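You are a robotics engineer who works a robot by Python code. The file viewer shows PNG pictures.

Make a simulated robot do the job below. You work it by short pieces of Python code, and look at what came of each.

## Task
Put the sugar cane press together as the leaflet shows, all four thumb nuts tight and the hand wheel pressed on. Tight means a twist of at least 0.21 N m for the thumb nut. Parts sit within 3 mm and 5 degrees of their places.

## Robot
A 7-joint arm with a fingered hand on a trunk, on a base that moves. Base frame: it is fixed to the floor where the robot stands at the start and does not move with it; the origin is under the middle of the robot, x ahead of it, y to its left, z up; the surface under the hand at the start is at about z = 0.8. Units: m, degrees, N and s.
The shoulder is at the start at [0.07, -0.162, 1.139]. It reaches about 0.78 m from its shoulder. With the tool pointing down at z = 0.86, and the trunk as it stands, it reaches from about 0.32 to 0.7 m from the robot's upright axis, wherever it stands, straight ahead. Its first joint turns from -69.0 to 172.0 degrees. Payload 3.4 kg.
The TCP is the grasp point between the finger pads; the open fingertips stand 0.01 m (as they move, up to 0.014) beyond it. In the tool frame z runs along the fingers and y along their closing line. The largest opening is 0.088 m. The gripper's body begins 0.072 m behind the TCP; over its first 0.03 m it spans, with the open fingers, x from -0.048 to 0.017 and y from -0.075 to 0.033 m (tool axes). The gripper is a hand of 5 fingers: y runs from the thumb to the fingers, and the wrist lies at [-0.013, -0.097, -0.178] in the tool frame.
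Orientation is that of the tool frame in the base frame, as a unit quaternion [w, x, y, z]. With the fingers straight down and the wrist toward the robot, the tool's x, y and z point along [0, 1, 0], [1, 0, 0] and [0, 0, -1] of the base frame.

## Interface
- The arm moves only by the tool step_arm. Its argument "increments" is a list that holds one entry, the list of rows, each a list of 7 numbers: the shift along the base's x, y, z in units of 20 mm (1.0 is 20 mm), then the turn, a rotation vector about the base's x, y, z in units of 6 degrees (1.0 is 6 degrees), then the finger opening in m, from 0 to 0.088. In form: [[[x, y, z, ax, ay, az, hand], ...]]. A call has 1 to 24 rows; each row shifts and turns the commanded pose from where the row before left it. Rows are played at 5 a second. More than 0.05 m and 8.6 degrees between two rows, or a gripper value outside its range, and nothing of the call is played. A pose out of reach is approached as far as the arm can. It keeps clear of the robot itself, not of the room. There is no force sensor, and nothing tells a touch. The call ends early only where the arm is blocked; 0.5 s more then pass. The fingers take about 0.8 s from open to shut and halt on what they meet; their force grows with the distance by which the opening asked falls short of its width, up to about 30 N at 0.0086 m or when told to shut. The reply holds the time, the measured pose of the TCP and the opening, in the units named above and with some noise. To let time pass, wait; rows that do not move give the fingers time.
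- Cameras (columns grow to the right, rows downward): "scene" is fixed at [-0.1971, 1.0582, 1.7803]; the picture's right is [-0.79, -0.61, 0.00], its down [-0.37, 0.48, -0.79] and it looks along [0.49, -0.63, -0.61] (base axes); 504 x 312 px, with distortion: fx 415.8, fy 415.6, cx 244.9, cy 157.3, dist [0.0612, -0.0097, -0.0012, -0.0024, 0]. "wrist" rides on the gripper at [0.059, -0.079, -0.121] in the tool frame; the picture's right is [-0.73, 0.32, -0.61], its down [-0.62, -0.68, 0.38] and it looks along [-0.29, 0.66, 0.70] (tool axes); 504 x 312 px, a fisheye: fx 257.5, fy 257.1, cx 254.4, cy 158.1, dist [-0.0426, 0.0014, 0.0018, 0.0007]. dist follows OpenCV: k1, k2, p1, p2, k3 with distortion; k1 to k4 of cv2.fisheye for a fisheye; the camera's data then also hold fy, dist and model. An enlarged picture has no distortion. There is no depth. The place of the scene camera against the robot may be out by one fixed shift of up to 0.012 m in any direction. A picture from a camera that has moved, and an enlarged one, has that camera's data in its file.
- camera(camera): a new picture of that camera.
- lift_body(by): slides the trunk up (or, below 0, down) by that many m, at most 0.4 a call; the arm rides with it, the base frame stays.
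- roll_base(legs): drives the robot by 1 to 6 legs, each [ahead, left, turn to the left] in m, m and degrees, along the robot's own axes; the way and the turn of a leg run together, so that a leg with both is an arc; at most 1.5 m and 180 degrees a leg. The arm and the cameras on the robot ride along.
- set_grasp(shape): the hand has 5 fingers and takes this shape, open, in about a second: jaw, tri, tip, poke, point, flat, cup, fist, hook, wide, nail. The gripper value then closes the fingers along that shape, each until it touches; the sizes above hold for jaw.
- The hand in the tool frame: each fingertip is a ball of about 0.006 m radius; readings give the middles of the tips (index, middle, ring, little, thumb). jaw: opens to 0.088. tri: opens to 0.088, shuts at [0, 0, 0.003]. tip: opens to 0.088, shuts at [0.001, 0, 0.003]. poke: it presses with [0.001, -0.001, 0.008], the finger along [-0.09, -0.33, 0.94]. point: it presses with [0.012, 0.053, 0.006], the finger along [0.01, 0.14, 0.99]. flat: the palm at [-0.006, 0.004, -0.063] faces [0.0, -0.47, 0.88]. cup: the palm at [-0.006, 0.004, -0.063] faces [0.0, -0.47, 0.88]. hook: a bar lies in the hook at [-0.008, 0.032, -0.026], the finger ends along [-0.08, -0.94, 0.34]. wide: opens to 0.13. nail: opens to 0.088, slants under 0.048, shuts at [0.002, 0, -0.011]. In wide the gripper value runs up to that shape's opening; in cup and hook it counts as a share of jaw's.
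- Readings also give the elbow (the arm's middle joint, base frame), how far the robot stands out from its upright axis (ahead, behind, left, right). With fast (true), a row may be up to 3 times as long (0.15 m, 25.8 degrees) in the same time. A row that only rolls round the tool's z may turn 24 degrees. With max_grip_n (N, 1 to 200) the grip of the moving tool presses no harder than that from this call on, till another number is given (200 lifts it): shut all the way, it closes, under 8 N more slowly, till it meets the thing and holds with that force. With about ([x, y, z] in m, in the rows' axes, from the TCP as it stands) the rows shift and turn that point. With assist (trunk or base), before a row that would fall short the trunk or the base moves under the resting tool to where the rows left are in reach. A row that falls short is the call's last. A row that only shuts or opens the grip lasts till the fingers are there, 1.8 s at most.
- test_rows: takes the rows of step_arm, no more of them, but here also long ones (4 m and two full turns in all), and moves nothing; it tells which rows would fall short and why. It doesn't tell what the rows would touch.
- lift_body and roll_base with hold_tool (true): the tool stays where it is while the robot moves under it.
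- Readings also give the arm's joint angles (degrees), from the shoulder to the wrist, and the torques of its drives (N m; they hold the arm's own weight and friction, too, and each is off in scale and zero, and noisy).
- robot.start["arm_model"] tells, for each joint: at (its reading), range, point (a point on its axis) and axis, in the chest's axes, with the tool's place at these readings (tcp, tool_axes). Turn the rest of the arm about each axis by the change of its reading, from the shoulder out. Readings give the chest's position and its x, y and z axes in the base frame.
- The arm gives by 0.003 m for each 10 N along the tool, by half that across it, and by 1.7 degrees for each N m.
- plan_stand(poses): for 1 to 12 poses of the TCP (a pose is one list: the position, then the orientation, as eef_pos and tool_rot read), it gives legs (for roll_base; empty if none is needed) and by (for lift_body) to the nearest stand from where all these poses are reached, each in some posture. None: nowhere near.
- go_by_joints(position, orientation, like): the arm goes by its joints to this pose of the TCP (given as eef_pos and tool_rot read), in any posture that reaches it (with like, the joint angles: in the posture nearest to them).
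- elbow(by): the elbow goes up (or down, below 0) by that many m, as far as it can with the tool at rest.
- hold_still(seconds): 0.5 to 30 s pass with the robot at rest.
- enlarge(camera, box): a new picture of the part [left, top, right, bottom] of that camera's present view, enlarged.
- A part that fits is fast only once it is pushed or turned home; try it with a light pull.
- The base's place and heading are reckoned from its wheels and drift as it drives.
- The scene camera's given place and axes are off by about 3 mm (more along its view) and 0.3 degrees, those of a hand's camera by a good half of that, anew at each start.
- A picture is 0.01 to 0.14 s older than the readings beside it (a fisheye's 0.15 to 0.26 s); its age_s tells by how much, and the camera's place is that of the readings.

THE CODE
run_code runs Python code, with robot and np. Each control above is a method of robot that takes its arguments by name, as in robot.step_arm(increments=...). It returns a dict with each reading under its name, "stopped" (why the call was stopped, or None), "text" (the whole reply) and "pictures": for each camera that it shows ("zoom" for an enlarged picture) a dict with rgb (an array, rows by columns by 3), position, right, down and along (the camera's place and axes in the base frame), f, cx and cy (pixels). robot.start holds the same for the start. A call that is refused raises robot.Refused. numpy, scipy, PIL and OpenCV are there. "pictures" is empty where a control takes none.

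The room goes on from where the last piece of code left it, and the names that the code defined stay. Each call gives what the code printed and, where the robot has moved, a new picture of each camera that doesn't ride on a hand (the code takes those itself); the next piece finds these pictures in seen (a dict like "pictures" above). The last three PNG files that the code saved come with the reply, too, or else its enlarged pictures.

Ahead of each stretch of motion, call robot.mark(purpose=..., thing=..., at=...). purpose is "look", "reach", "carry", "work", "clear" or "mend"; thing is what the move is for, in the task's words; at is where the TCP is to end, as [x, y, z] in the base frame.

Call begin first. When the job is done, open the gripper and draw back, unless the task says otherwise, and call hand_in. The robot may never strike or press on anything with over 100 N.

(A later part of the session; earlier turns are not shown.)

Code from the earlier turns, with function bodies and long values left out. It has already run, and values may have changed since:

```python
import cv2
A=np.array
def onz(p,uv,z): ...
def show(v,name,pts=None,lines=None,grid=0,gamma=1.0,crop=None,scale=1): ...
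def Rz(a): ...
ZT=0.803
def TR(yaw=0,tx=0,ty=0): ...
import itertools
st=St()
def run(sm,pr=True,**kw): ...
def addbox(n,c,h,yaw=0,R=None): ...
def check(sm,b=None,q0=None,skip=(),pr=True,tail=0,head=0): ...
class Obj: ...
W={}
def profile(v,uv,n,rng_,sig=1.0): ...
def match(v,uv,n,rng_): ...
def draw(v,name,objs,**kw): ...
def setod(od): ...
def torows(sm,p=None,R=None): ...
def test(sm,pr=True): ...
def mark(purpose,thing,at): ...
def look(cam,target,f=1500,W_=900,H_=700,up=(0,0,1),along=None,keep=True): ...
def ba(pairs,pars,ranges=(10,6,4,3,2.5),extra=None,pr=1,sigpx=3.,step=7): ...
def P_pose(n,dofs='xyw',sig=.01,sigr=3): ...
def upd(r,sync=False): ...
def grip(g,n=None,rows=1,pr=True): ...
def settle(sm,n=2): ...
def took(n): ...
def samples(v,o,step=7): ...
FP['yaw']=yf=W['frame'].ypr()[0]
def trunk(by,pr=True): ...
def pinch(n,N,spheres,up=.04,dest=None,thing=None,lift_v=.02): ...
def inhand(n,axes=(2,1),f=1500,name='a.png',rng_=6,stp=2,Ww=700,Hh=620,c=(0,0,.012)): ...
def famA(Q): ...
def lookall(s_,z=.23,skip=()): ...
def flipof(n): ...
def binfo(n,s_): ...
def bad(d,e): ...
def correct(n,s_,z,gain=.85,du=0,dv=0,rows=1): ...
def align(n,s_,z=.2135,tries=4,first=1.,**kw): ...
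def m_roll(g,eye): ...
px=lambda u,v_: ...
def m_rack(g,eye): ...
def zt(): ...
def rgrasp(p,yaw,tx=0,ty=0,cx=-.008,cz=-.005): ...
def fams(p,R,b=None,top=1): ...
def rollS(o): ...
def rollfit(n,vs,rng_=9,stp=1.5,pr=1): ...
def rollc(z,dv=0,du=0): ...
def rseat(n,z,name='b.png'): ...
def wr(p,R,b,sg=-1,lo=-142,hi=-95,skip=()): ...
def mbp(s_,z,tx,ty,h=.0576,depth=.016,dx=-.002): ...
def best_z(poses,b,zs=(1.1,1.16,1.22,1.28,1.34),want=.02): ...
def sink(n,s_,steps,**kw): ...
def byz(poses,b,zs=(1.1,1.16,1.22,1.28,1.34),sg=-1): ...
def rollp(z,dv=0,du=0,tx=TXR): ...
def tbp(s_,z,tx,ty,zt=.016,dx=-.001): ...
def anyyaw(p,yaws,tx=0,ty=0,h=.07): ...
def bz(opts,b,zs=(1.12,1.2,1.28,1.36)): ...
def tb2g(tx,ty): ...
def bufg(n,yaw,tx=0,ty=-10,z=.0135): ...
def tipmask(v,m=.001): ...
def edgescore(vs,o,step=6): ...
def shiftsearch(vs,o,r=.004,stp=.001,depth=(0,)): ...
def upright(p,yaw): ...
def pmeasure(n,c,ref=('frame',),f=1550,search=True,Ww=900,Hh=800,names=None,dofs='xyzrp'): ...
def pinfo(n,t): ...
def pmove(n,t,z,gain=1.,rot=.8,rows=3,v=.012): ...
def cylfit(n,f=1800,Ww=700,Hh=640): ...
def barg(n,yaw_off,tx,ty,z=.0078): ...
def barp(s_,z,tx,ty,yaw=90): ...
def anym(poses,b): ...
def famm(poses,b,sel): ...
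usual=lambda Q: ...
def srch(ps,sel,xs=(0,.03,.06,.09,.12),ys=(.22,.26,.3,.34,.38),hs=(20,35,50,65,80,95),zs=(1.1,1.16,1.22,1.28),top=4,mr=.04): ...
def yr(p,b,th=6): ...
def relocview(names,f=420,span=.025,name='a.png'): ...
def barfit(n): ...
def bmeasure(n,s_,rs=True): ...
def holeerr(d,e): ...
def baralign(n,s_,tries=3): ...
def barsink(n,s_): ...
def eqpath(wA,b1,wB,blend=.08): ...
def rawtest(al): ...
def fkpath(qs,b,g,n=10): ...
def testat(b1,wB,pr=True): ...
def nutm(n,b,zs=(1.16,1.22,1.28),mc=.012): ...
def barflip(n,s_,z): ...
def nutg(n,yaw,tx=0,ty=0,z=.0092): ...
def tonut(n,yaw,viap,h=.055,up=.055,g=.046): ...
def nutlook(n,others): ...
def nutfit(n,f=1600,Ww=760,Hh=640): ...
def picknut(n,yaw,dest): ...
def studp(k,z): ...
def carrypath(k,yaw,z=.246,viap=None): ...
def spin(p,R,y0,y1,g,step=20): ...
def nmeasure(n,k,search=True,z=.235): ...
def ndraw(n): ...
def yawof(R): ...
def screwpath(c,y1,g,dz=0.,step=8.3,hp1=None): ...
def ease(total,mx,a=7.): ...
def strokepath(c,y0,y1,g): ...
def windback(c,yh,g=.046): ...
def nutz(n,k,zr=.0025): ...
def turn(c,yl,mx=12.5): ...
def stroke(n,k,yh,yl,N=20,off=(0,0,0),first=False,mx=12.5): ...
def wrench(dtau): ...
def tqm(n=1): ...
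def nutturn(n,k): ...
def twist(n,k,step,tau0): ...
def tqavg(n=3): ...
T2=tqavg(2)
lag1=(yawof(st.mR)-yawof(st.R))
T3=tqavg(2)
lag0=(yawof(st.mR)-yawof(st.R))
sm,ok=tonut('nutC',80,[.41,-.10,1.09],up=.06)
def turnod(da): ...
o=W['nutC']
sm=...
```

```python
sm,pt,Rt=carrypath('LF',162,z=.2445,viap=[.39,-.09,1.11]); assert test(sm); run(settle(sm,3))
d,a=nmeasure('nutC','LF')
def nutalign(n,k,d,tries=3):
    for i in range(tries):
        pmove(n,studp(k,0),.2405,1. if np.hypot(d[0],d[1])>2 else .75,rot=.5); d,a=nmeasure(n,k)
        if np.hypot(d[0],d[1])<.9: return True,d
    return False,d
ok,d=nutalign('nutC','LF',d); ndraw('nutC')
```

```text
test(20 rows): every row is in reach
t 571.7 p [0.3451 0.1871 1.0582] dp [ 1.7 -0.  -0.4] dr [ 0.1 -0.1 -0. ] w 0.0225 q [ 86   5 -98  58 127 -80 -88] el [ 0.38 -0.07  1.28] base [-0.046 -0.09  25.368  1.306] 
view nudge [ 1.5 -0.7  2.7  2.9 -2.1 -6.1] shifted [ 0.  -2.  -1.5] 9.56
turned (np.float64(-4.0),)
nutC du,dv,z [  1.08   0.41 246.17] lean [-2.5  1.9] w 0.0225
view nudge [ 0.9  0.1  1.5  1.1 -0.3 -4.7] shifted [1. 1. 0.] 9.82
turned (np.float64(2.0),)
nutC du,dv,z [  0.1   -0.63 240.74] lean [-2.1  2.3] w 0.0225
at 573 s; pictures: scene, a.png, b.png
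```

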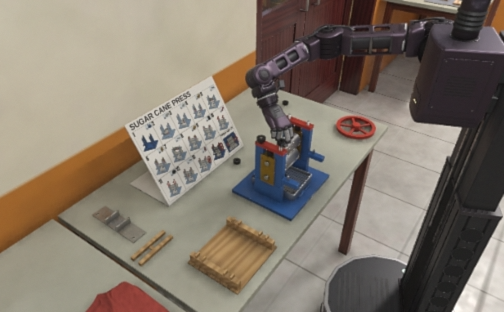

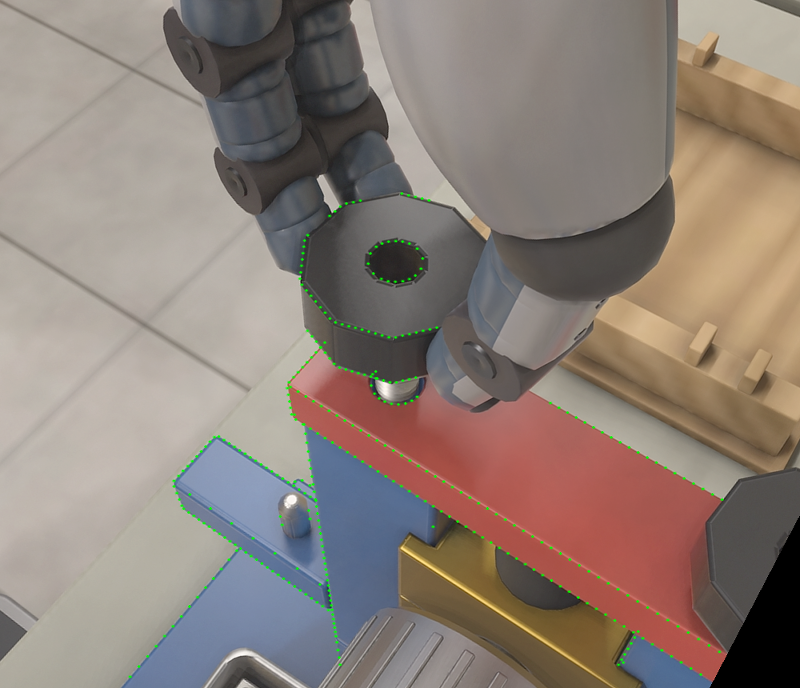

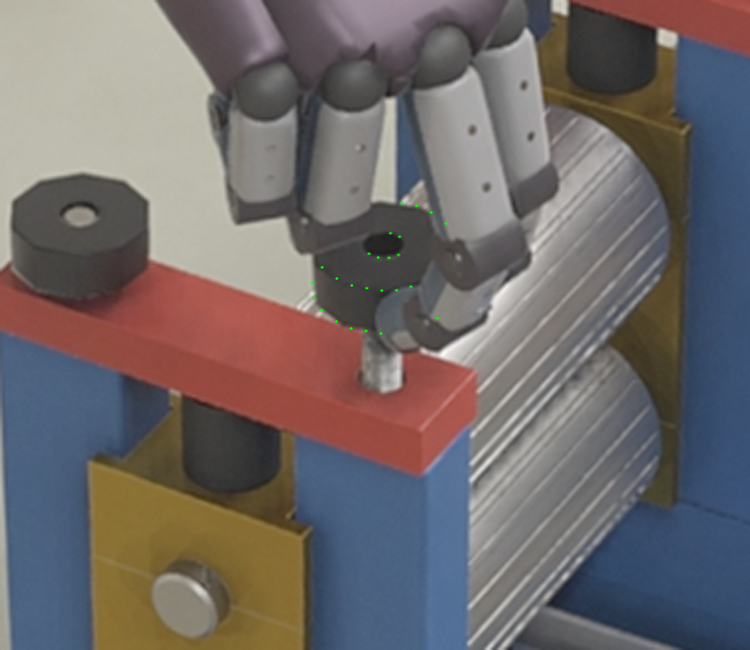

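```python
def nutdown(n,k,d):
    z=d[2]; trunk(-.008,pr=False); upd(robot.hold_still(seconds=.5)); d,a=nmeasure(n,k)
    if d[2]>z-6 or np.hypot(*a)>5: print('STOP'); return False
    trunk(-(d[2]-226.4)/1000,pr=False); upd(robot.hold_still(seconds=.5)); d,a=nmeasure(n,k); return d[2]<229.6
ok=nutdown('nutC','LF',d); print(ok,((st.mp-st.p)*1000).round(1)); ndraw('nutC')
```

```text
view nudge [ 0.3 -0.1  2.  -0.6 -2.5 -5. ] shifted [0. 1. 0.] 9.72
turned (np.float64(2.0),)
nutC du,dv,z [  0.15  -0.71 233.28] lean [-2.9  2.2] w 0.0223
view nudge [ 1.2 -1.6  1.8  1.1 -1.7 -5.7] shifted [-1.  -2.  -1.5] 9.68
turned (np.float64(-4.0),)
nutC du,dv,z [  0.38  -0.61 228.74] lean [-2.1  2.5] w 0.0207
True [2.2 0.5 1.9]
at 575 s; pictures: scene, a.png, b.png
```

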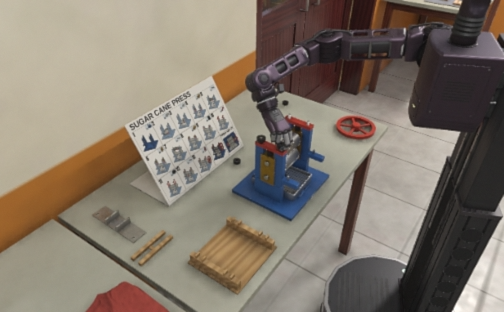

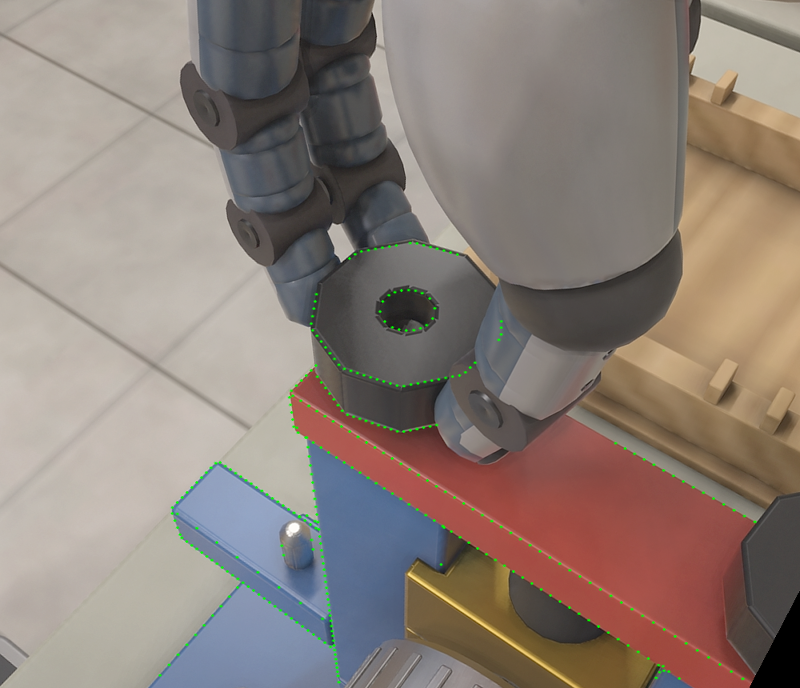

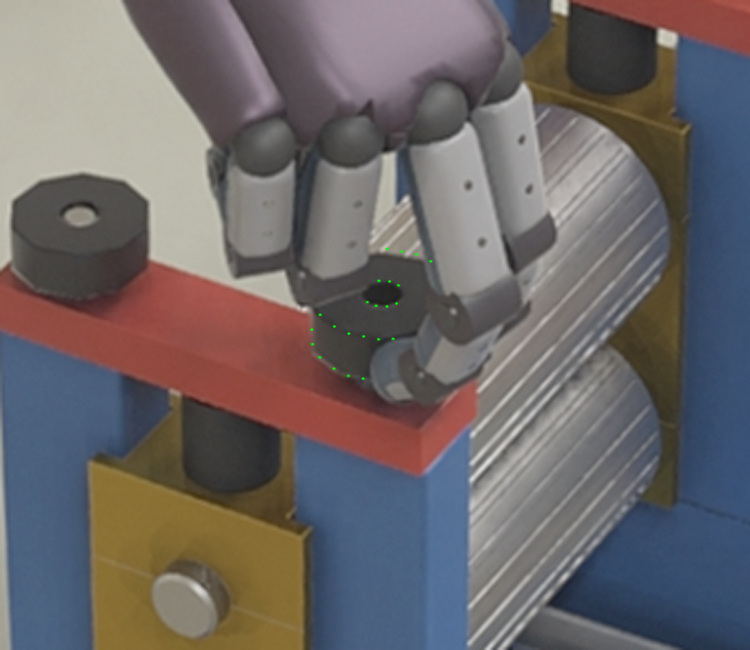

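```python
def firstturn(n,k,yl,nud):
    y0=yawof(st.R); y0=y0+360 if y0<-100 else y0
    sm=screwpath(studp(k,0)-[nud[0],nud[1],0],yl,0.,hp1=(-.0005,-.001)); assert test(sm,False)
    mark('work','thumb nut',sm[-1][0]); run(sm,pr=False); st.hn=None; st.held=np.zeros((0,4)); z,y=nutz(n,k); st.tot=y0-yl
    print('t',st.r['time_s'],'z %.2f'%z,'w',st.r['gripper_width'],'dp',((st.mp-st.p)*1000).round(1),'q',st.q.round().tolist()); return z
def rundown(n,k,yh,yl,off,zstop=224.1,totmax=1390):
    o=W[n]
    while True:
        z0=(o.p[2]-ZT)*1000
        if z0<zstop or st.tot+(yh-yl)>totmax+40: break
        z,y=stroke(n,k,yh,yl,off=off); st.tot+=yh-yl
        if z0-z<.15 or st.r['gripper_width']<.012: print('CHECK'); break
    print('total',st.tot)
z=firstturn('nutC','LF',-15,(.0003,-.0003))
OFF=(.0003,.0002,.001); rundown('nutC','LF',160,-15,OFF); draw(st.s,'b.png',[o],scale=3,step=4,gamma=.7)
```

```text
t 580.0 z 227.70 w 0.0195 dp [0.8 0.5 2.5] q [106.0, -10.0, -124.0, 90.0, 82.0, -81.0, 140.0]
t 589.5 z 226.95 turn 28.2 tips z [10.0, 9.6, 10.0] [8.7, 8.6, 9.5] w 0.0199 0.0193 dp [ 2.3  1.8 -0.3] dyaw 0.01 tq [-0.27, -0.44, 0.09] q [90.0, -82.0, 140.0] trunk 1.291
t 599.0 z 226.22 turn 11.8 tips z [8.8, 9.4, 10.4] [9.1, 9.7, 10.6] w 0.0183 0.0175 dp [2.1 1.1 0.5] dyaw 0.14 tq [0.17, -0.43, 0.05] q [91.0, -81.0, 141.0] trunk 1.286
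t 607.9 z 225.74 turn 11.9 tips z [7.9, 8.2, 9.3] [8.6, 8.0, 9.5] w 0.0225 0.0195 dp [ 0.5  0.7 -0.6] dyaw 0.14 tq [0.01, -0.76, 0.05] q [90.0, -81.0, 141.0] trunk 1.292
t 617.0 z 225.18 turn 11.9 tips z [7.3, 6.9, 8.7] [9.5, 9.6, 11.5] w 0.0234 0.0201 dp [1.7 0.6 1.3] dyaw 0.24 tq [0.03, -0.77, 0.1] q [91.0, -81.0, 140.0] trunk 1.291
t 626.5 z 224.52 turn 27.6 tips z [8.0, 7.0, 9.8] [7.9, 7.6, 8.4] w 0.019 0.0192 dp [ 1.4 -1.1 -1.6] dyaw 0.61 tq [-1.03, 0.13, 0.33] q [91.0, -81.0, 140.0] trunk 1.289
t 635.9 z 223.92 turn 24.1 tips z [7.4, 7.3, 8.7] [8.2, 8.2, 9.8] w 0.0194 0.0179 dp [ 1.1 -0.9 -0.7] dyaw 0.38 tq [-1.06, 0.03, 0.25] q [91.0, -81.0, 141.0] trunk 1.292
total 1227.0206298657254
at 636 s; pictures: scene, b.png
```

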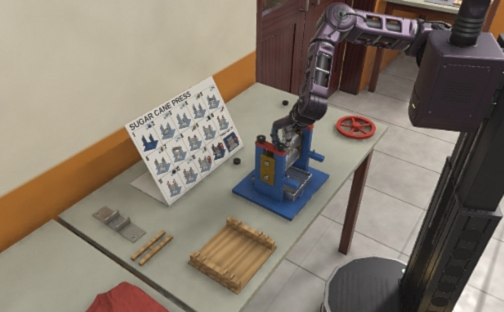

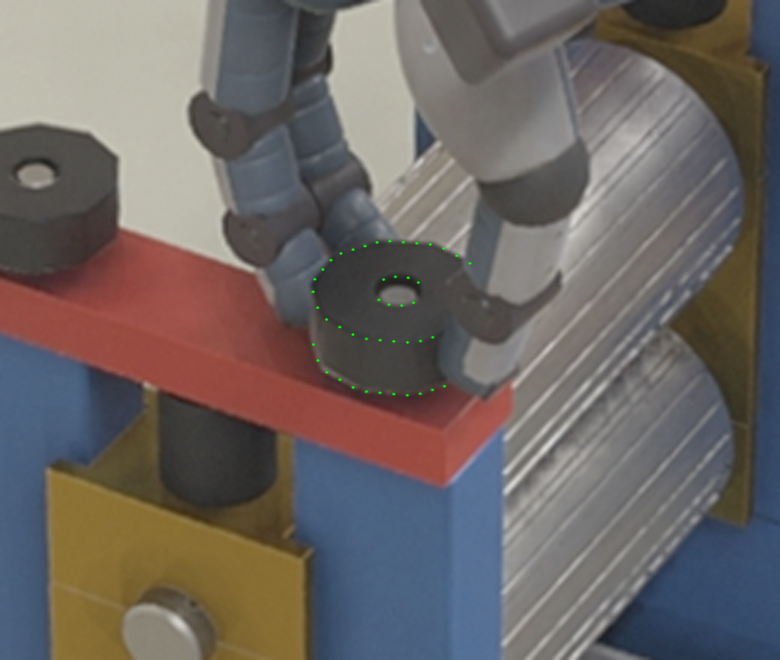

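```python
def relyaw(n,k):
    o=W[n]; c=st.mp+st.mR@[0,0,.0035]; v=look('wrist',c,f=1250,W_=560,H_=480,keep=False); tipmask(v,.002); st.v=v; z=o.p[2]; y0=yawof(st.mR); best=(-1,)
    o.R=Rz(y0); o.p=A([*studp(k,0)[:2],z]); p0=o.p.copy()
    for it in range(2):
        for a,b_ in itertools.product(np.arange(-.003,.0031,.00075),repeat=2):
            o.p=p0+a*v['right']+b_*v['down']; sc=edgescore([v],o,7)
            if sc>best[0]: best=(sc,o.p.copy(),o.R.copy())
        o.p=best[1].copy()
        for y in np.arange(0,36,2.):
            o.R=Rz(y0+y); sc=edgescore([v],o,7)
            if sc>best[0]: best=(sc,o.p.copy(),o.R.copy())
        o.R=best[2].copy()
    ba([(v,o)],P_pose(n,'xyzw',.001,3),ranges=(6,4,3),step=5,pr=0); st.fit=Obj(o.fn,o.s,o.p.copy(),R=o.R.copy()); y=(o.ypr()[0]-y0)%36; o.p=A([*studp(k,0)[:2],z]); return y
def lagof(): return (yawof(st.mR)-yawof(st.R)+180)%360-180
def chunk(n,k,deg,tau0):
    y0=yawof(st.R); y0=y0+360 if y0<-100 else y0; steps=ease(-deg,12.5,12.5) if deg<=25 else ease(-deg,12.5,6.5)
    run(settle([(st.p,TR(y),0.) for y in y0+np.cumsum(steps)],1),pr=False); st.tot+=deg; f,m=wrench(tqm()-tau0); ry=relyaw(n,k)
    print('yaw %.0f tot %.0f'%(y0-deg,st.tot),'lag %.2f'%lagof(),'F',f.round(0),'Mz %.2f'%m[2],'t7',tqm()[6],'nut in hand %.1f'%ry,'w',st.r['gripper_width'],'dp',((st.mp-st.p)*1000).round(1)); return ry
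def regrip(n,k,yh,off,N=200):
    o=W[n]; c=studp(k,o.p[2]-ZT+.0124)-A(off); y0=yawof(st.R); y0=y0+360 if y0<-100 else y0
    run([(st.p,st.R,.046)]+strokepath(c,y0,yh,.046)+[(c,TR(yh),.046),(c,TR(yh),0.)],pr=False,max_grip_n=N); ry=relyaw(n,k); print('gripped: nut in hand %.1f'%ry,'w',st.r['gripper_width'],'lag %.2f'%lagof()); return ry
def finish(n,k,yl,ry,first=0):
    "short turns till the nut stays behind in the fingers"
    while yawof(st.R)%360-(360 if yawof(st.R)%360>260 else 0)-yl>=23:
        deg=max(first,24); first=0; tau=tqm(); r2=chunk(n,k,deg,tau); slip=(r2-ry+9)%36-9; ry=r2
        if abs(slip)>7 or lagof()>.85: print('slip %.1f'%slip); return True
    return False
ry=regrip('nutC','LF',160,OFF); seat=finish('nutC','LF',-15,ry,first=100); print(seat,nutz('nutC','LF')); draw(st.v,'a.png',[st.fit],gamma=.7,step=8,scale=1.3)
```

```text
gripped: nut in hand 18.1 w 0.0158 lag 0.31
yaw 60 tot 1327 lag 0.32 F [-5.  6. -3.] Mz -0.46 t7 0.3 nut in hand 27.4 w 0.0135 dp [ 3.9 -1.4 -0.5]
slip 9.2
True (np.float64(223.70769735670348), np.float64(4.233316293720916))
at 645 s; pictures: scene, a.png
```

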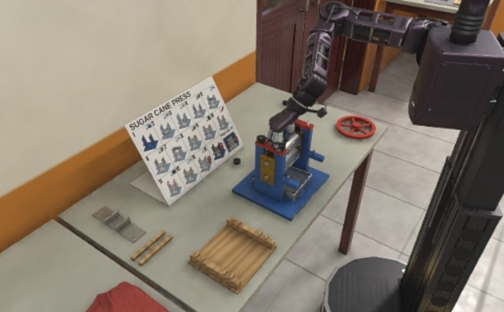

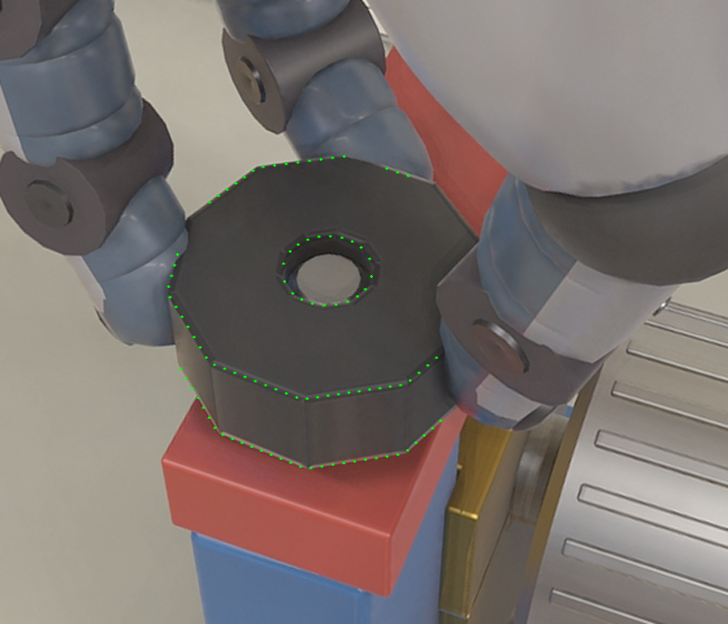

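```python
print(st.r['fingertips']); seat=finish('nutC','LF',-15,27.4); print(seat,nutz('nutC','LF'),st.r['fingertips']); draw(st.v,'a.png',[st.fit],gamma=.7,step=8,scale=1.3)
```

```text
[[0.0136, 0.0135, 0.0025], [-0.0107, 0.0106, 0.0021], [-0.0208, -0.0027, -0.0546], [-0.0312, -0.0041, -0.0582], [-0.0049, -0.0144, 0.0007]]
yaw 36 tot 1351 lag 0.32 F [ 2. 11. -0.] Mz -0.22 t7 0.58 nut in hand 3.7 w 0.0151 dp [ 4.9 -5.8 -2.1]
slip 12.3
True (np.float64(223.56854291162932), np.float64(32.17545996738242)) [[0.0057, 0.0182, 0.0026], [-0.0105, 0.0072, 0.0012], [-0.0208, -0.0027, -0.0546], [-0.0312, -0.0041, -0.0582], [0.0061, -0.0152, 0.0023]]
at 646 s; pictures: scene, a.png
```

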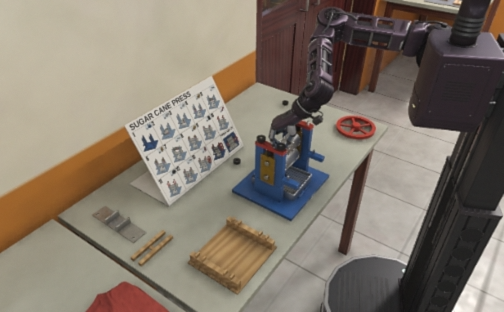

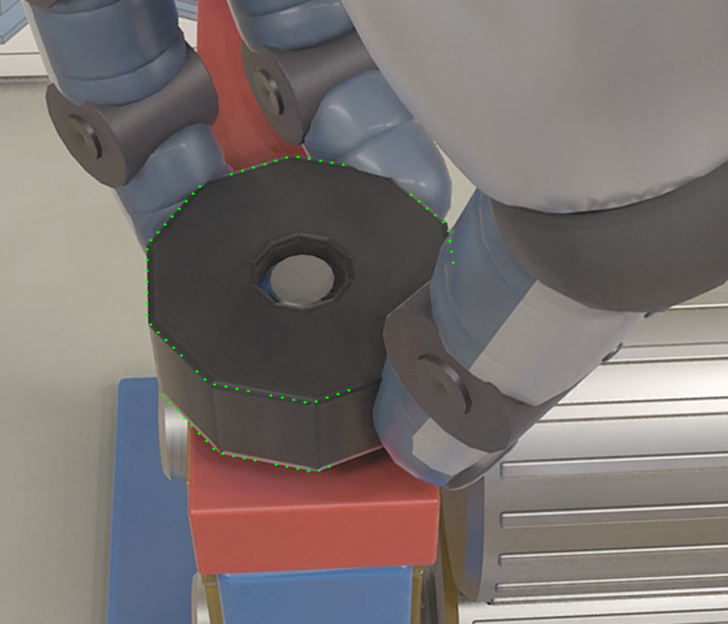

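```python
ry=regrip('nutC','LF',150,OFF,N=20); seat=finish('nutC','LF',-15,ry); print(seat,nutz('nutC','LF'),st.r['fingertips']); draw(st.v,'a.png',[st.fit],gamma=.7,step=8,scale=1.3)
```

```text
gripped: nut in hand 13.5 w 0.023 lag 0.51
yaw 126 tot 1375 lag 0.58 F [ 2.  4. -1.] Mz 0.32 t7 0.11 nut in hand 17.1 w 0.0221 dp [ 1.7  0.9 -1.1]
yaw 102 tot 1399 lag 0.43 F [ 1.  0. -1.] Mz -0.25 t7 0.12 nut in hand 16.5 w 0.0213 dp [ 1.6  1.4 -0.7]
yaw 78 tot 1423 lag 0.52 F [ 0.  0. -2.] Mz -0.14 t7 0.14 nut in hand 16.3 w 0.0203 dp [ 2.6  1.3 -1.1]
yaw 54 tot 1447 lag 0.42 F [-1.  1. -1.] Mz -0.43 t7 0.16 nut in hand 18.7 w 0.0195 dp [ 2.9  0.1 -1.4]
yaw 30 tot 1471 lag 0.85 F [-0. -1. -1.] Mz -0.02 t7 0.22 nut in hand 21.8 w 0.0208 dp [ 1.7  0.3 -0.8]
slip 3.1
True (np.float64(223.12422818984257), np.float64(12.072077876635303)) [[0.0084, 0.0172, 0.0032], [-0.0076, 0.0154, 0.0029], [-0.0206, -0.0026, -0.0549], [-0.0308, -0.0041, -0.0588], [-0.0004, -0.0181, 0.0019]]
at 656 s; pictures: scene, a.png
```

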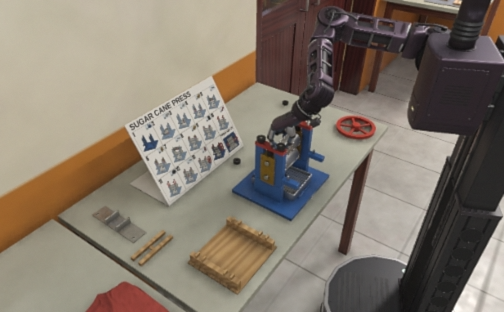

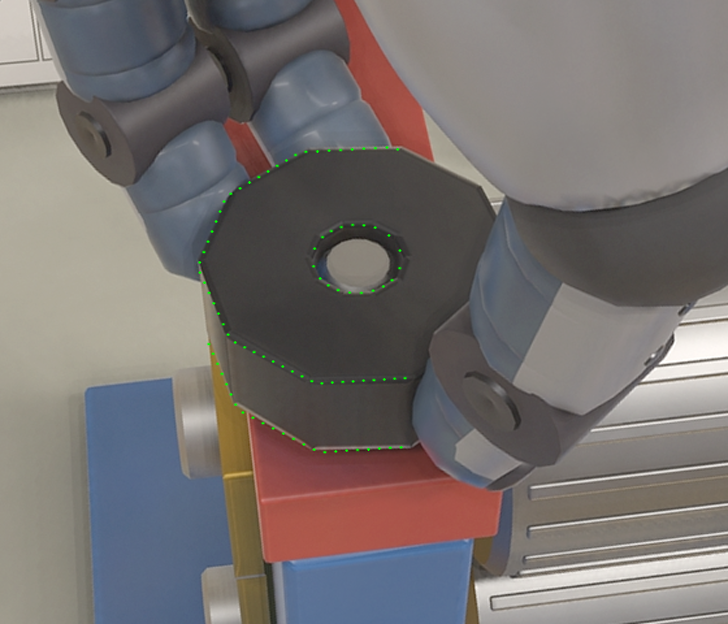

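```python
tauA=tqm()
for i in range(2): ry=chunk('nutC','LF',12,tauA); print('   tips',(A(st.r['fingertips'])[[0,1,4],:2]*1000).round(1).tolist(),tqm())
draw(st.v,'a.png',[st.fit],gamma=.7,step=8,scale=1.3)
```

```text
yaw 18 tot 1483 lag 0.46 F [ 1.  0. -0.] Mz -0.17 t7 0.24 nut in hand 20.0 w 0.0208 dp [ 1.2  1.  -2.1]
   tips [[7.5, 16.1], [-7.6, 15.4], [-0.7, -17.4]] [12.93  0.52  5.56 -2.53 -0.78 -0.19  0.24]
yaw 6 tot 1495 lag 0.42 F [ 4. -1. -1.] Mz -0.08 t7 0.27 nut in hand 23.4 w 0.0193 dp [1.4 0.1 0.3]
   tips [[7.5, 16.1], [-7.6, 15.4], [-2.0, -16.8]] [13.04  1.88  4.76 -3.06 -1.02 -0.49  0.27]
at 658 s; pictures: scene, a.png
```

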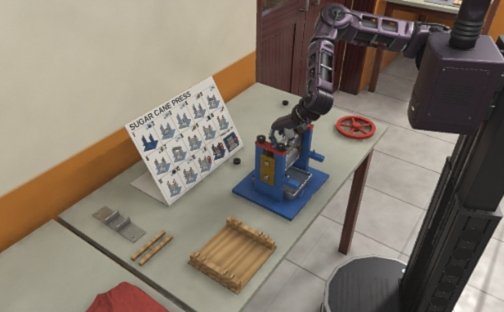

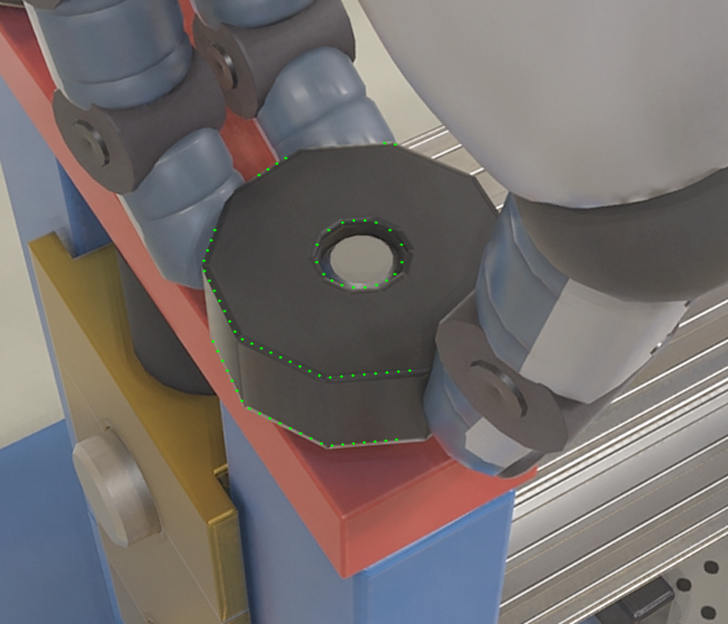

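```python
def finish(n,k,yl,ry,deg=20):
    tau=tqm()
    while yawof(st.R)%360-(360 if yawof(st.R)%360>260 else 0)-yl>=deg-1:
        r2=chunk(n,k,deg,tau); tau=tqm(); slip=(r2-ry+9)%36-9; ry=r2
        if slip>7 or lagof()>1.0 or st.r['gripper_width']<.013: print('slip %.1f'%slip); st.ry=ry; return True
    return False
seat=finish('nutC','LF',-15,ry)
if not seat:
    ry=regrip('nutC','LF',130,OFF,N=20); seat=finish('nutC','LF',-15,ry)
print(seat,nutz('nutC','LF'),st.r['fingertips']); draw(st.v,'a.png',[st.fit],gamma=.7,step=8,scale=1.3)
```

```text
yaw -14 tot 1515 lag 0.75 F [ 1.  2. -1.] Mz -0.31 t7 0.36 nut in hand 12.6 w 0.019 dp [0.4 0.9 0.3]
slip 25.2
True (np.float64(223.06135617151855), np.float64(15.892566616087898)) [[0.0093, 0.0164, 0.003], [-0.0065, 0.0161, 0.0035], [-0.0206, -0.0026, -0.0549], [-0.0308, -0.0041, -0.0588], [-0.002, -0.0168, 0.0019]]
at 659 s; pictures: scene, a.png
```

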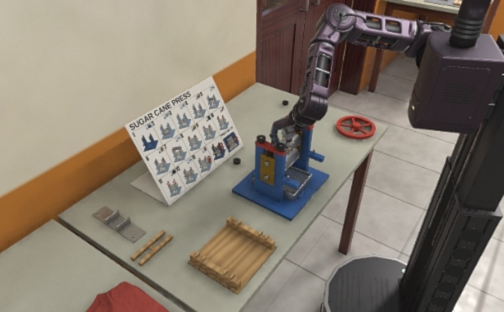

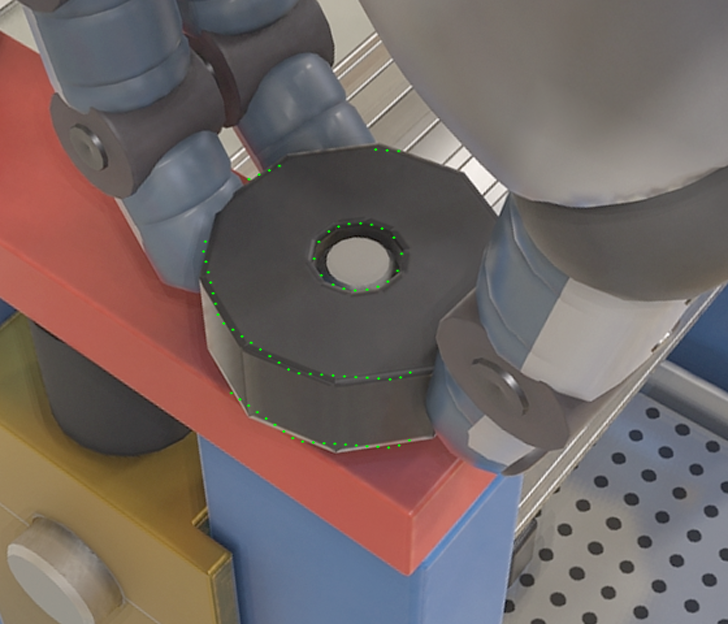

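```python
def fityaw(v,n,k,y0):
    o=W[n]; z=o.p[2]; p0=A([*studp(k,0)[:2],z]); o.R=Rz(y0); best=(-1,)
    for a,b_ in itertools.product(np.arange(-.004,.0041,.001),repeat=2):
        o.p=p0+a*v['right']+b_*v['down']; idx,ts,uv,n_=samples(v,o,7); sc=np.minimum(profile(v,uv,n_,6)[1].max(1),8).mean()
        if sc>best[0]: best=(sc,o.p.copy())
    pc=best[1]; out=[]
    for y in np.arange(0,36,4.):
        o.p=pc.copy(); o.R=Rz(y0+y); ba([(v,o)],P_pose(n,'xyzw',.0015,2),ranges=(8,5,3),step=6,pr=0)
        idx,ts,uv,n_=samples(v,o,5); out.append((np.minimum(profile(v,uv,n_,1)[1].max(1),8).mean(),(o.ypr()[0]-y0)%36,o.p.copy(),o.R.copy()))
    b=max(out,key=lambda a:a[0]); st.fit=Obj(o.fn,o.s,b[2],R=b[3]); o.p=p0; o.R=b[3]; return b[1],[(round(a[1]),round(a[0],1)) for a in out]
def relyaw(n,k):
    c=st.mp+st.mR@[0,0,.0035]; v=look('wrist',c,f=1250,W_=560,H_=480,keep=False); tipmask(v,.002); st.v=v; return fityaw(v,n,k,yawof(st.mR))[0]
print(fityaw(st.v,'nutC','LF',yawof(st.mR))); draw(st.v,'a.png',[st.fit],gamma=.7,step=8,scale=1.3)
```

```text
(np.float64(27.601759671755914), [(35, np.float32(7.6)), (3, np.float32(7.4)), (8, np.float32(7.3)), (12, np.float32(7.4)), (16, np.float32(7.3)), (21, np.float32(7.5)), (26, np.float32(7.7)), (28, np.float32(7.7)), (30, np.float32(7.7))])
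at 659 s; pictures: a.png
```

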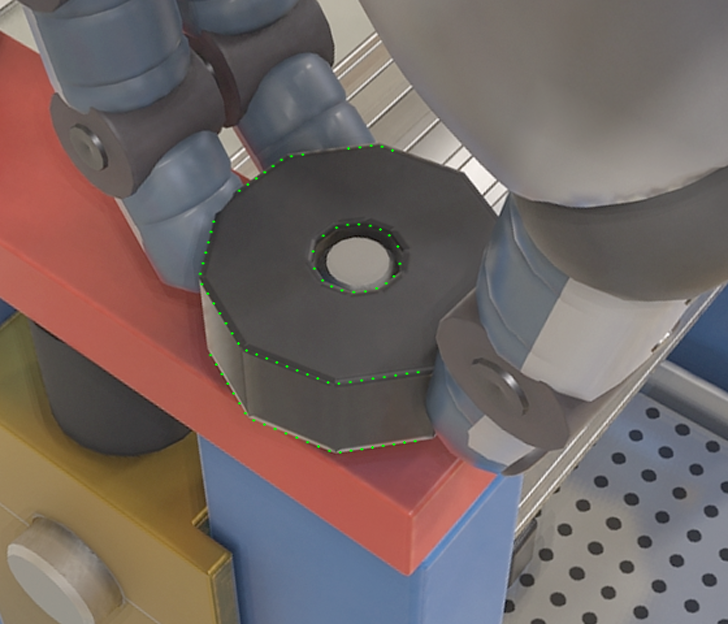

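```python
def edgeyaw(v,o):
    idx,ts,uv,n_=samples(v,o,2); k=(idx<10)|(idx>=22); d,w=match(v,uv[k],n_[k],6); P=uv[k]+n_[k]*d[:,None]; P=P[w>.2]
    g=cv2.GaussianBlur(v['rgb'].astype(np.float32),(0,0),1.2); gx=cv2.Sobel(g,cv2.CV_32F,1,0); gy=cv2.Sobel(g,cv2.CV_32F,0,1)
    J=[cv2.GaussianBlur(a.sum(2),(0,0),2.5) for a in(gx*gx,gx*gy,gy*gy)]; ii=(P[:,1].round().astype(int),P[:,0].round().astype(int)); a,b_,c=[q[ii] for q in J]
    th=.5*np.arctan2(2*b_,a-c); coh=np.sqrt((a-c)**2+4*b_*b_)/(a+c+1e-6); T=np.c_[-np.sin(th),np.cos(th)]
    X0=A([onz(v,p,o.p[2]+.01) for p in P]); X1=A([onz(v,p,o.p[2]+.01) for p in P+T]); ang=np.arctan2(*(X1-X0)[:,[1,0]].T)
    S=(coh**8*np.exp(10j*ang)).sum()/(coh**8).sum(); return (np.degrees(np.angle(S))/10-108)%36,abs(S)
def relyaw(n,k):
    c=st.mp+st.mR@[0,0,.0035]; v=look('wrist',c,f=1250,W_=560,H_=480,keep=False); tipmask(v,.002); st.v=v; y0=yawof(st.mR); fityaw(v,n,k,y0); y,q=edgeyaw(v,st.fit); st.fit.R=Rz(y); st.q10=q; return (y-y0)%36
y,q=edgeyaw(st.v,st.fit); print((y-yawof(st.mR))%36,q); print(relyaw('nutC','LF'),st.q10); draw(st.v,'a.png',[st.fit],gamma=.7,step=8)
```

```text
26.58126178036737 0.8728950005843256
26.580727635389835 0.8700203750025465
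at 659 s; pictures: a.png
```

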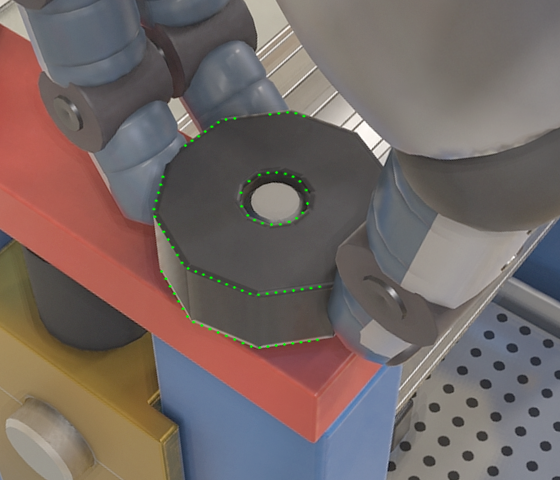

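```python
ry=regrip('nutC','LF',110,OFF,N=22); print(tqm()); seat=finish('nutC','LF',-15,ry,deg=15)
print(seat,nutz('nutC','LF'),st.r['fingertips']); draw(st.v,'a.png',[st.fit],gamma=.7,step=8,scale=1.3)
```

```text
gripped: nut in hand 11.2 w 0.0187 lag 0.51
[13.74  0.42  5.67 -1.7  -0.05  0.61  0.12]
yaw 95 tot 1530 lag 0.71 F [ 5.  1. -2.] Mz -0.04 t7 0.08 nut in hand 24.8 w 0.0166 dp [-1.3  0.8 -0.3]
slip 13.6
True (np.float64(222.87953503385828), np.float64(8.069837298041568)) [[0.0092, 0.0141, 0.0026], [-0.0057, 0.0174, 0.004], [-0.0213, -0.0053, -0.0552], [-0.0309, -0.0051, -0.0583], [-0.0038, -0.017, 0.0025]]
at 665 s; pictures: scene, a.png
```

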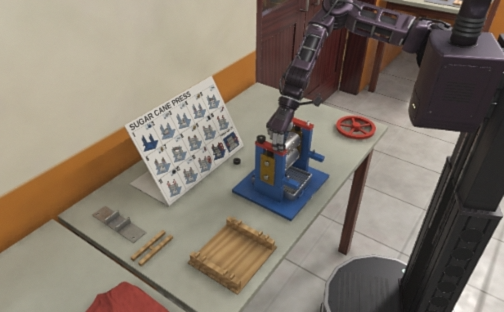

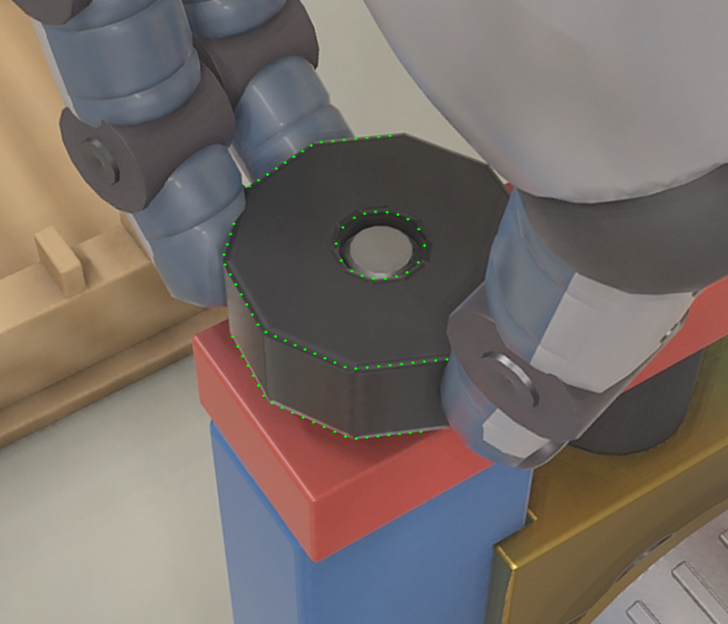

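```python
import inspect
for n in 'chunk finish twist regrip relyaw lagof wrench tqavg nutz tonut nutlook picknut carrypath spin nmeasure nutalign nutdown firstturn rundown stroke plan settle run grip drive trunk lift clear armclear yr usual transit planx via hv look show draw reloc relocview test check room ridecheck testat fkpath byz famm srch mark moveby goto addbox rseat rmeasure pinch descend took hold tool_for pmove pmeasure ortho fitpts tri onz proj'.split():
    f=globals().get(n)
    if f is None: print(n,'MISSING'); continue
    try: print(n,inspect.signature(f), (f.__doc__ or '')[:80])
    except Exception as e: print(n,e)
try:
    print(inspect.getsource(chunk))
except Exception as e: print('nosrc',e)
print(st.p,st.mp,st.g,st.base,st.shape,yawof(st.R))
```

```text
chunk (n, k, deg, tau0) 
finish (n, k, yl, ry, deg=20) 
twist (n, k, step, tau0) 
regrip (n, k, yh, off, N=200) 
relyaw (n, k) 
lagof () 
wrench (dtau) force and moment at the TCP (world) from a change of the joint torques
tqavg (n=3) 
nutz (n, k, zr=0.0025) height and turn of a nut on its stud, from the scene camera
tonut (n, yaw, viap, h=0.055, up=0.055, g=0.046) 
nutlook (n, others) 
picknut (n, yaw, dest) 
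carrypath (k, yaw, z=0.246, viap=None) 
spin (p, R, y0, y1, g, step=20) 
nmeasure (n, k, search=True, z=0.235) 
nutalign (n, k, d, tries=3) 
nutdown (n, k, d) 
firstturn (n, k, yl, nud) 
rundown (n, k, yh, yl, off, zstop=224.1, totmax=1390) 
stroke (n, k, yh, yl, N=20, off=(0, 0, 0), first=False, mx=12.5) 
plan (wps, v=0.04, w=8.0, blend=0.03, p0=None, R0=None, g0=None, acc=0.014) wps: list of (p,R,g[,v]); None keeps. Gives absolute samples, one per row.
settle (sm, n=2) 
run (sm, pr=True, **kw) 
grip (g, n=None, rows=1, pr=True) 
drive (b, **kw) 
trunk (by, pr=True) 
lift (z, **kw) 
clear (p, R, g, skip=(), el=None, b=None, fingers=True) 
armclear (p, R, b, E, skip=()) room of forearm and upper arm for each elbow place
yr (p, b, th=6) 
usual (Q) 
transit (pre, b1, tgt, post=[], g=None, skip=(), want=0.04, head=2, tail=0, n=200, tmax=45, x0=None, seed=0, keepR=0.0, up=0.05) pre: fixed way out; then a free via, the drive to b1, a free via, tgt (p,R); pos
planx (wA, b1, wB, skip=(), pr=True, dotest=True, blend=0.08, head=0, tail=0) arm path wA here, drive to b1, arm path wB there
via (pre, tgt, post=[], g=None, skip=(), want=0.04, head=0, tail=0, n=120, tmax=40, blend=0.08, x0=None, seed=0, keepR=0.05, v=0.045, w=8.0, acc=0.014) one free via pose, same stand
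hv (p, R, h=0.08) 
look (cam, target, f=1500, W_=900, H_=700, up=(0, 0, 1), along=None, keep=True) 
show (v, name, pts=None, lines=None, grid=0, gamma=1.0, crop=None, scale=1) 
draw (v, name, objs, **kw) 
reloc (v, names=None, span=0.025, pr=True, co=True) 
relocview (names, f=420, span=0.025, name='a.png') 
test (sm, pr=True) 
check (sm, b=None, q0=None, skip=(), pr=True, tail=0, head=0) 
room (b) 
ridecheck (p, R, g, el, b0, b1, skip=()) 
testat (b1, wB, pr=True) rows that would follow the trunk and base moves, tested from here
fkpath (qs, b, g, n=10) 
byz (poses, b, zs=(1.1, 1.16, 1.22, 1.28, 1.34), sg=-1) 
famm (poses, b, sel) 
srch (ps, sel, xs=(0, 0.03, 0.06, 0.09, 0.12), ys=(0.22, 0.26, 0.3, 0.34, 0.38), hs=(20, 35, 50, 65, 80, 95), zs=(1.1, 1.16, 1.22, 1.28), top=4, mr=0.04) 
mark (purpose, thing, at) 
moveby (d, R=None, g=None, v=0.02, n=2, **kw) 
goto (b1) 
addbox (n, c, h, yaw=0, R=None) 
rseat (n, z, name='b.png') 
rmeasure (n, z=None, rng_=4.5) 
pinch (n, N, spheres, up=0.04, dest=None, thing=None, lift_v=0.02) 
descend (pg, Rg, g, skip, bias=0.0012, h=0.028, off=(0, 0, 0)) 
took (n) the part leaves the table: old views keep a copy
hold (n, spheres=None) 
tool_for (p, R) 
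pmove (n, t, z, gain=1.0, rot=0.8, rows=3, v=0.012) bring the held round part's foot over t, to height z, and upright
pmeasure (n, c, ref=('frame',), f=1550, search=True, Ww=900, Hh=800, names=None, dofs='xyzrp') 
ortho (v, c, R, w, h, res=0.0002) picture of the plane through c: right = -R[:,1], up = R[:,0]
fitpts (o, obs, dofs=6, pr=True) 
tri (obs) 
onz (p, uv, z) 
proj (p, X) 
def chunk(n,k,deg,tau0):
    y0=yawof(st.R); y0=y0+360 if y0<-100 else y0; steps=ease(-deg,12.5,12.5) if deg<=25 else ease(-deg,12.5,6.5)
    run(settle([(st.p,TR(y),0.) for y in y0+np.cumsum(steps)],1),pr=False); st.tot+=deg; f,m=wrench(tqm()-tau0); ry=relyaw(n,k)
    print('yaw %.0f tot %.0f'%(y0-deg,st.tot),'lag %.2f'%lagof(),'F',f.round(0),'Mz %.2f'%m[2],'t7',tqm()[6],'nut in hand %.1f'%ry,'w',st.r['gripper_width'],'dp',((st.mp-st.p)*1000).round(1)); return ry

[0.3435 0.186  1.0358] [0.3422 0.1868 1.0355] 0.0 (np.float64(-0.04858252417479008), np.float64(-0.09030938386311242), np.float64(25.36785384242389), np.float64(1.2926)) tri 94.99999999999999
at 665 s; pictures: none, as the robot has not moved
```

```python
n,k='nutC','LF'; o=W[n]
print('lag now',np.mean([ (upd(robot.hold_still(seconds=.5)),lagof())[1] for i in range(1)]),st.r['gripper_width'],tqm())
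print(test(spin(st.p,st.R,95,70,0.,step=8)))
mark('work','thumb nut',st.p)
tau=tqm(); ry=chunk(n,k,7,tau); show(st.v,'a.png',gamma=.7)
```

```text
lag now 0.7754240772517278 0.0169 [13.28  2.1   4.94 -3.85 -0.27  0.41  0.12]
test(4 rows): every row is in reach
True
yaw 88 tot 1537 lag 0.85 F [-3. -2.  2.] Mz -0.66 t7 0.23 nut in hand 18.3 w 0.0168 dp [-0.8  0.7 -0. ]
at 667 s; pictures: scene, a.png
```

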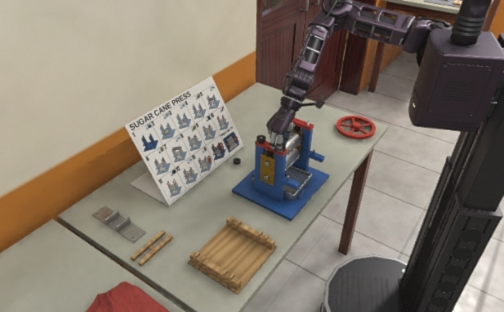

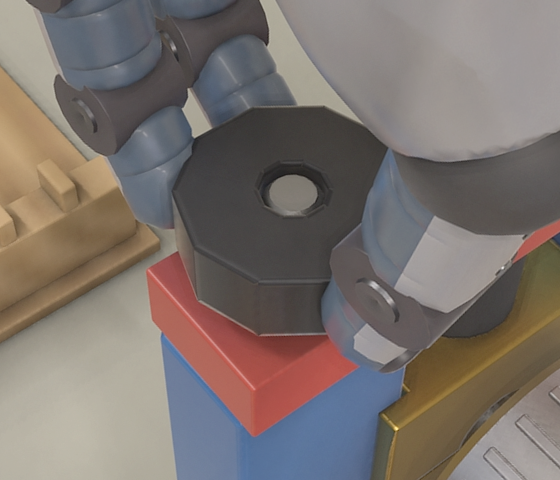

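```python
print(st.q10)
for i in range(3): print(relyaw(n,k),st.q10,yawof(st.mR))
draw(st.v,'a.png',[st.fit],gamma=.7,step=8)
print(nutz(n,k))
```

```text
0.8921972082465934
18.33535505075831 0.8879803573070977 88.8502932021534
18.45452091143632 0.8884443771215232 88.8502932021534
18.3399229725744 0.8855133861542359 88.8502932021534
(np.float64(223.21942151542274), np.float64(7.887275958365497))
at 667 s; pictures: a.png
```

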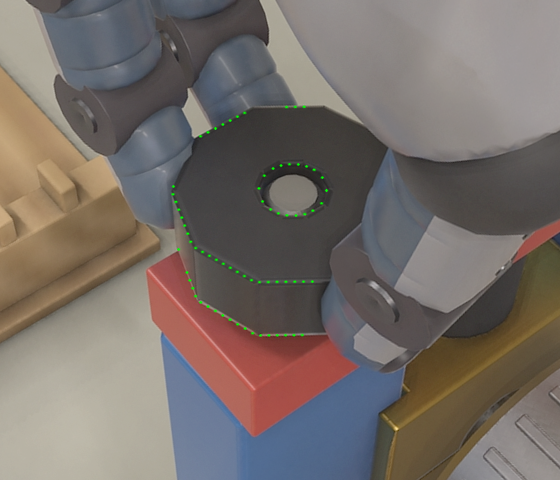

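```python
ry=chunk(n,k,7,tau); print('abs nut yaw',(ry+yawof(st.mR))%36, tqm()); draw(st.v,'a.png',[st.fit],gamma=.7,step=8)
```

```text
yaw 81 tot 1544 lag 1.16 F [-4. -2.  0.] Mz -0.88 t7 0.24 nut in hand 19.6 w 0.0167 dp [-1.4  1.9  0.5]
abs nut yaw 29.78559517839787 [12.8   2.11  5.21 -2.98 -0.55 -0.12  0.24]
at 667 s; pictures: scene, a.png
```

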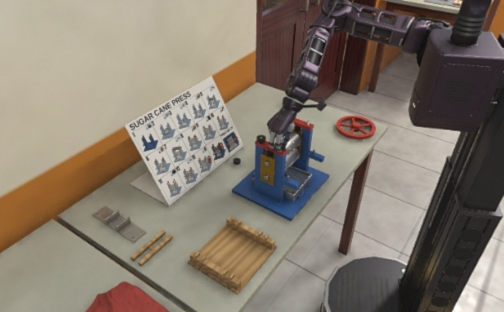

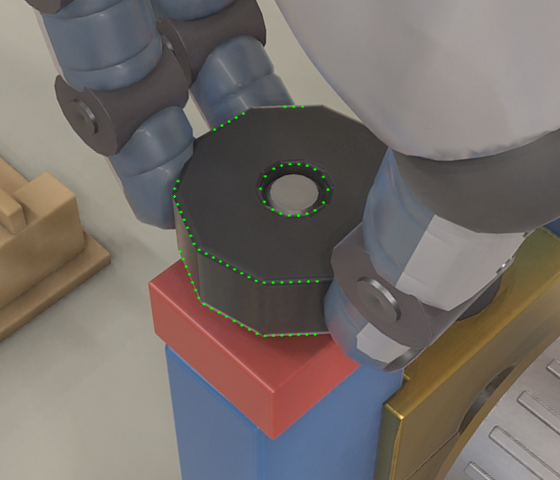

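```python
l0=lagof(); t0=tqm(); mark('clear','thumb nut',st.p+[0,0,.055]); grip(.046,pr=False); print('lag',l0,'->',lagof(), wrench(tqm()-t0))
addbox('nutC',studp('LF',.231),[.014,.014,.007],yf)
print(nutz(n,k))
for m_ in('nutD','nutA'): print(W[m_])
print(st.q.round(), st.base, st.el.round(3))
```

```text
lag 1.1562625221763483 -> 0.713207299127049 (array([-3.218 ,  1.6179, -0.1755]), array([-0.3314,  0.1615,  0.3402]))
(np.float64(223.19391442086422), np.float64(3.9114318884671473))
p=[0.5846 0.1067 0.8013] ypr=[18.1  0.   0. ]
p=[ 0.6809 -0.3689  0.8013] ypr=[20.98  0.    0.  ]
[ 100.   18. -120.  103.   64.  -32.   47.] (np.float64(-0.048192512234782894), np.float64(-0.09052822327147353), np.float64(25.36785384242389), np.float64(1.2936)) [ 0.384 -0.142  1.333]
at 669 s; pictures: scene, 2707_zoom.png
```

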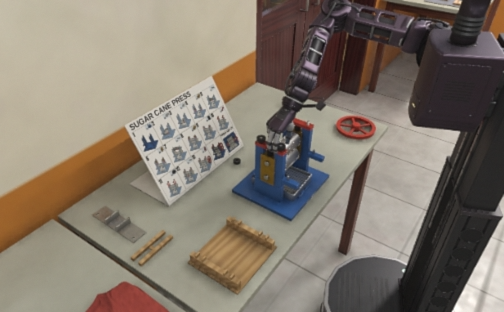

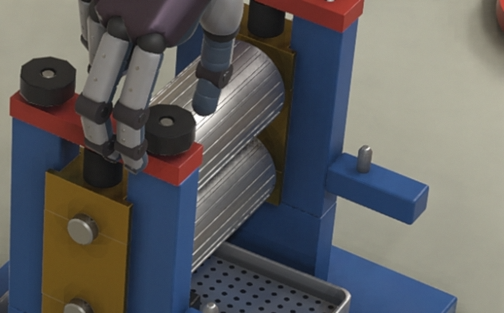

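```python
for i in range(4):
    upd(robot.hold_still(seconds=.5)); print(round(lagof(),2),tqm(),((st.mp-st.p)*1000).round(1))
print(yr(studp('LF',.2355),st.base))
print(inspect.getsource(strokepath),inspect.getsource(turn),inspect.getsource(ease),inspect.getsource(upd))
```

```text
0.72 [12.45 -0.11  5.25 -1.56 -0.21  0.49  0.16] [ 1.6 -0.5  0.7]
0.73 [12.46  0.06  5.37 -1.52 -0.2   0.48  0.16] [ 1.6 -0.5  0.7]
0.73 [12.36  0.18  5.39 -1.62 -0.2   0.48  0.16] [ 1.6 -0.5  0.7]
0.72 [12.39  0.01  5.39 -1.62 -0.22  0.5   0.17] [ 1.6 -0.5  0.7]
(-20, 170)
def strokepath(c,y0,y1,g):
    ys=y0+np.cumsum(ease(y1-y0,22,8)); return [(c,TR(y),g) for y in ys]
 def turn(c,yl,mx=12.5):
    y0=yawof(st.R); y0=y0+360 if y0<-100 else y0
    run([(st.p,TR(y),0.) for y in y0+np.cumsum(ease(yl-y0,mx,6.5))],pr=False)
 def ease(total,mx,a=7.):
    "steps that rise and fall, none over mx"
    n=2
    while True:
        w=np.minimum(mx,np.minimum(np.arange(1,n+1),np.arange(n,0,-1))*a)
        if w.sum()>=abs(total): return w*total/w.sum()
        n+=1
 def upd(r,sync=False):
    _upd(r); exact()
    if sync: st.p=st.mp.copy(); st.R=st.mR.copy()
at 671 s; pictures: scene
```

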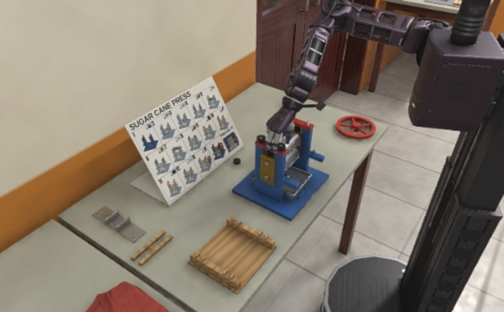

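```python
mark('work','thumb nut',st.p); tau=tqm(); run([(st.p,st.R,0.)],pr=False,max_grip_n=24); ry=relyaw(n,k); print('gripped',ry,(ry+yawof(st.mR))%36,lagof(),st.r['gripper_width'])
ry=chunk(n,k,9,tau); print('abs nut yaw',(ry+yawof(st.mR))%36, tqm()); draw(st.v,'a.png',[st.fit],gamma=.7,step=8)
```

```text
gripped 21.219391743022953 30.968602990669453 0.7492112476465138 0.0194
yaw 72 tot 1553 lag 0.97 F [ 2. -0.  0.] Mz -0.25 t7 0.16 nut in hand 29.3 w 0.0188 dp [ 0.6  0.9 -1.1]
abs nut yaw 30.29340429471577 [12.97  1.15  5.08 -2.74 -0.56 -0.15  0.16]
at 674 s; pictures: scene, a.png
```

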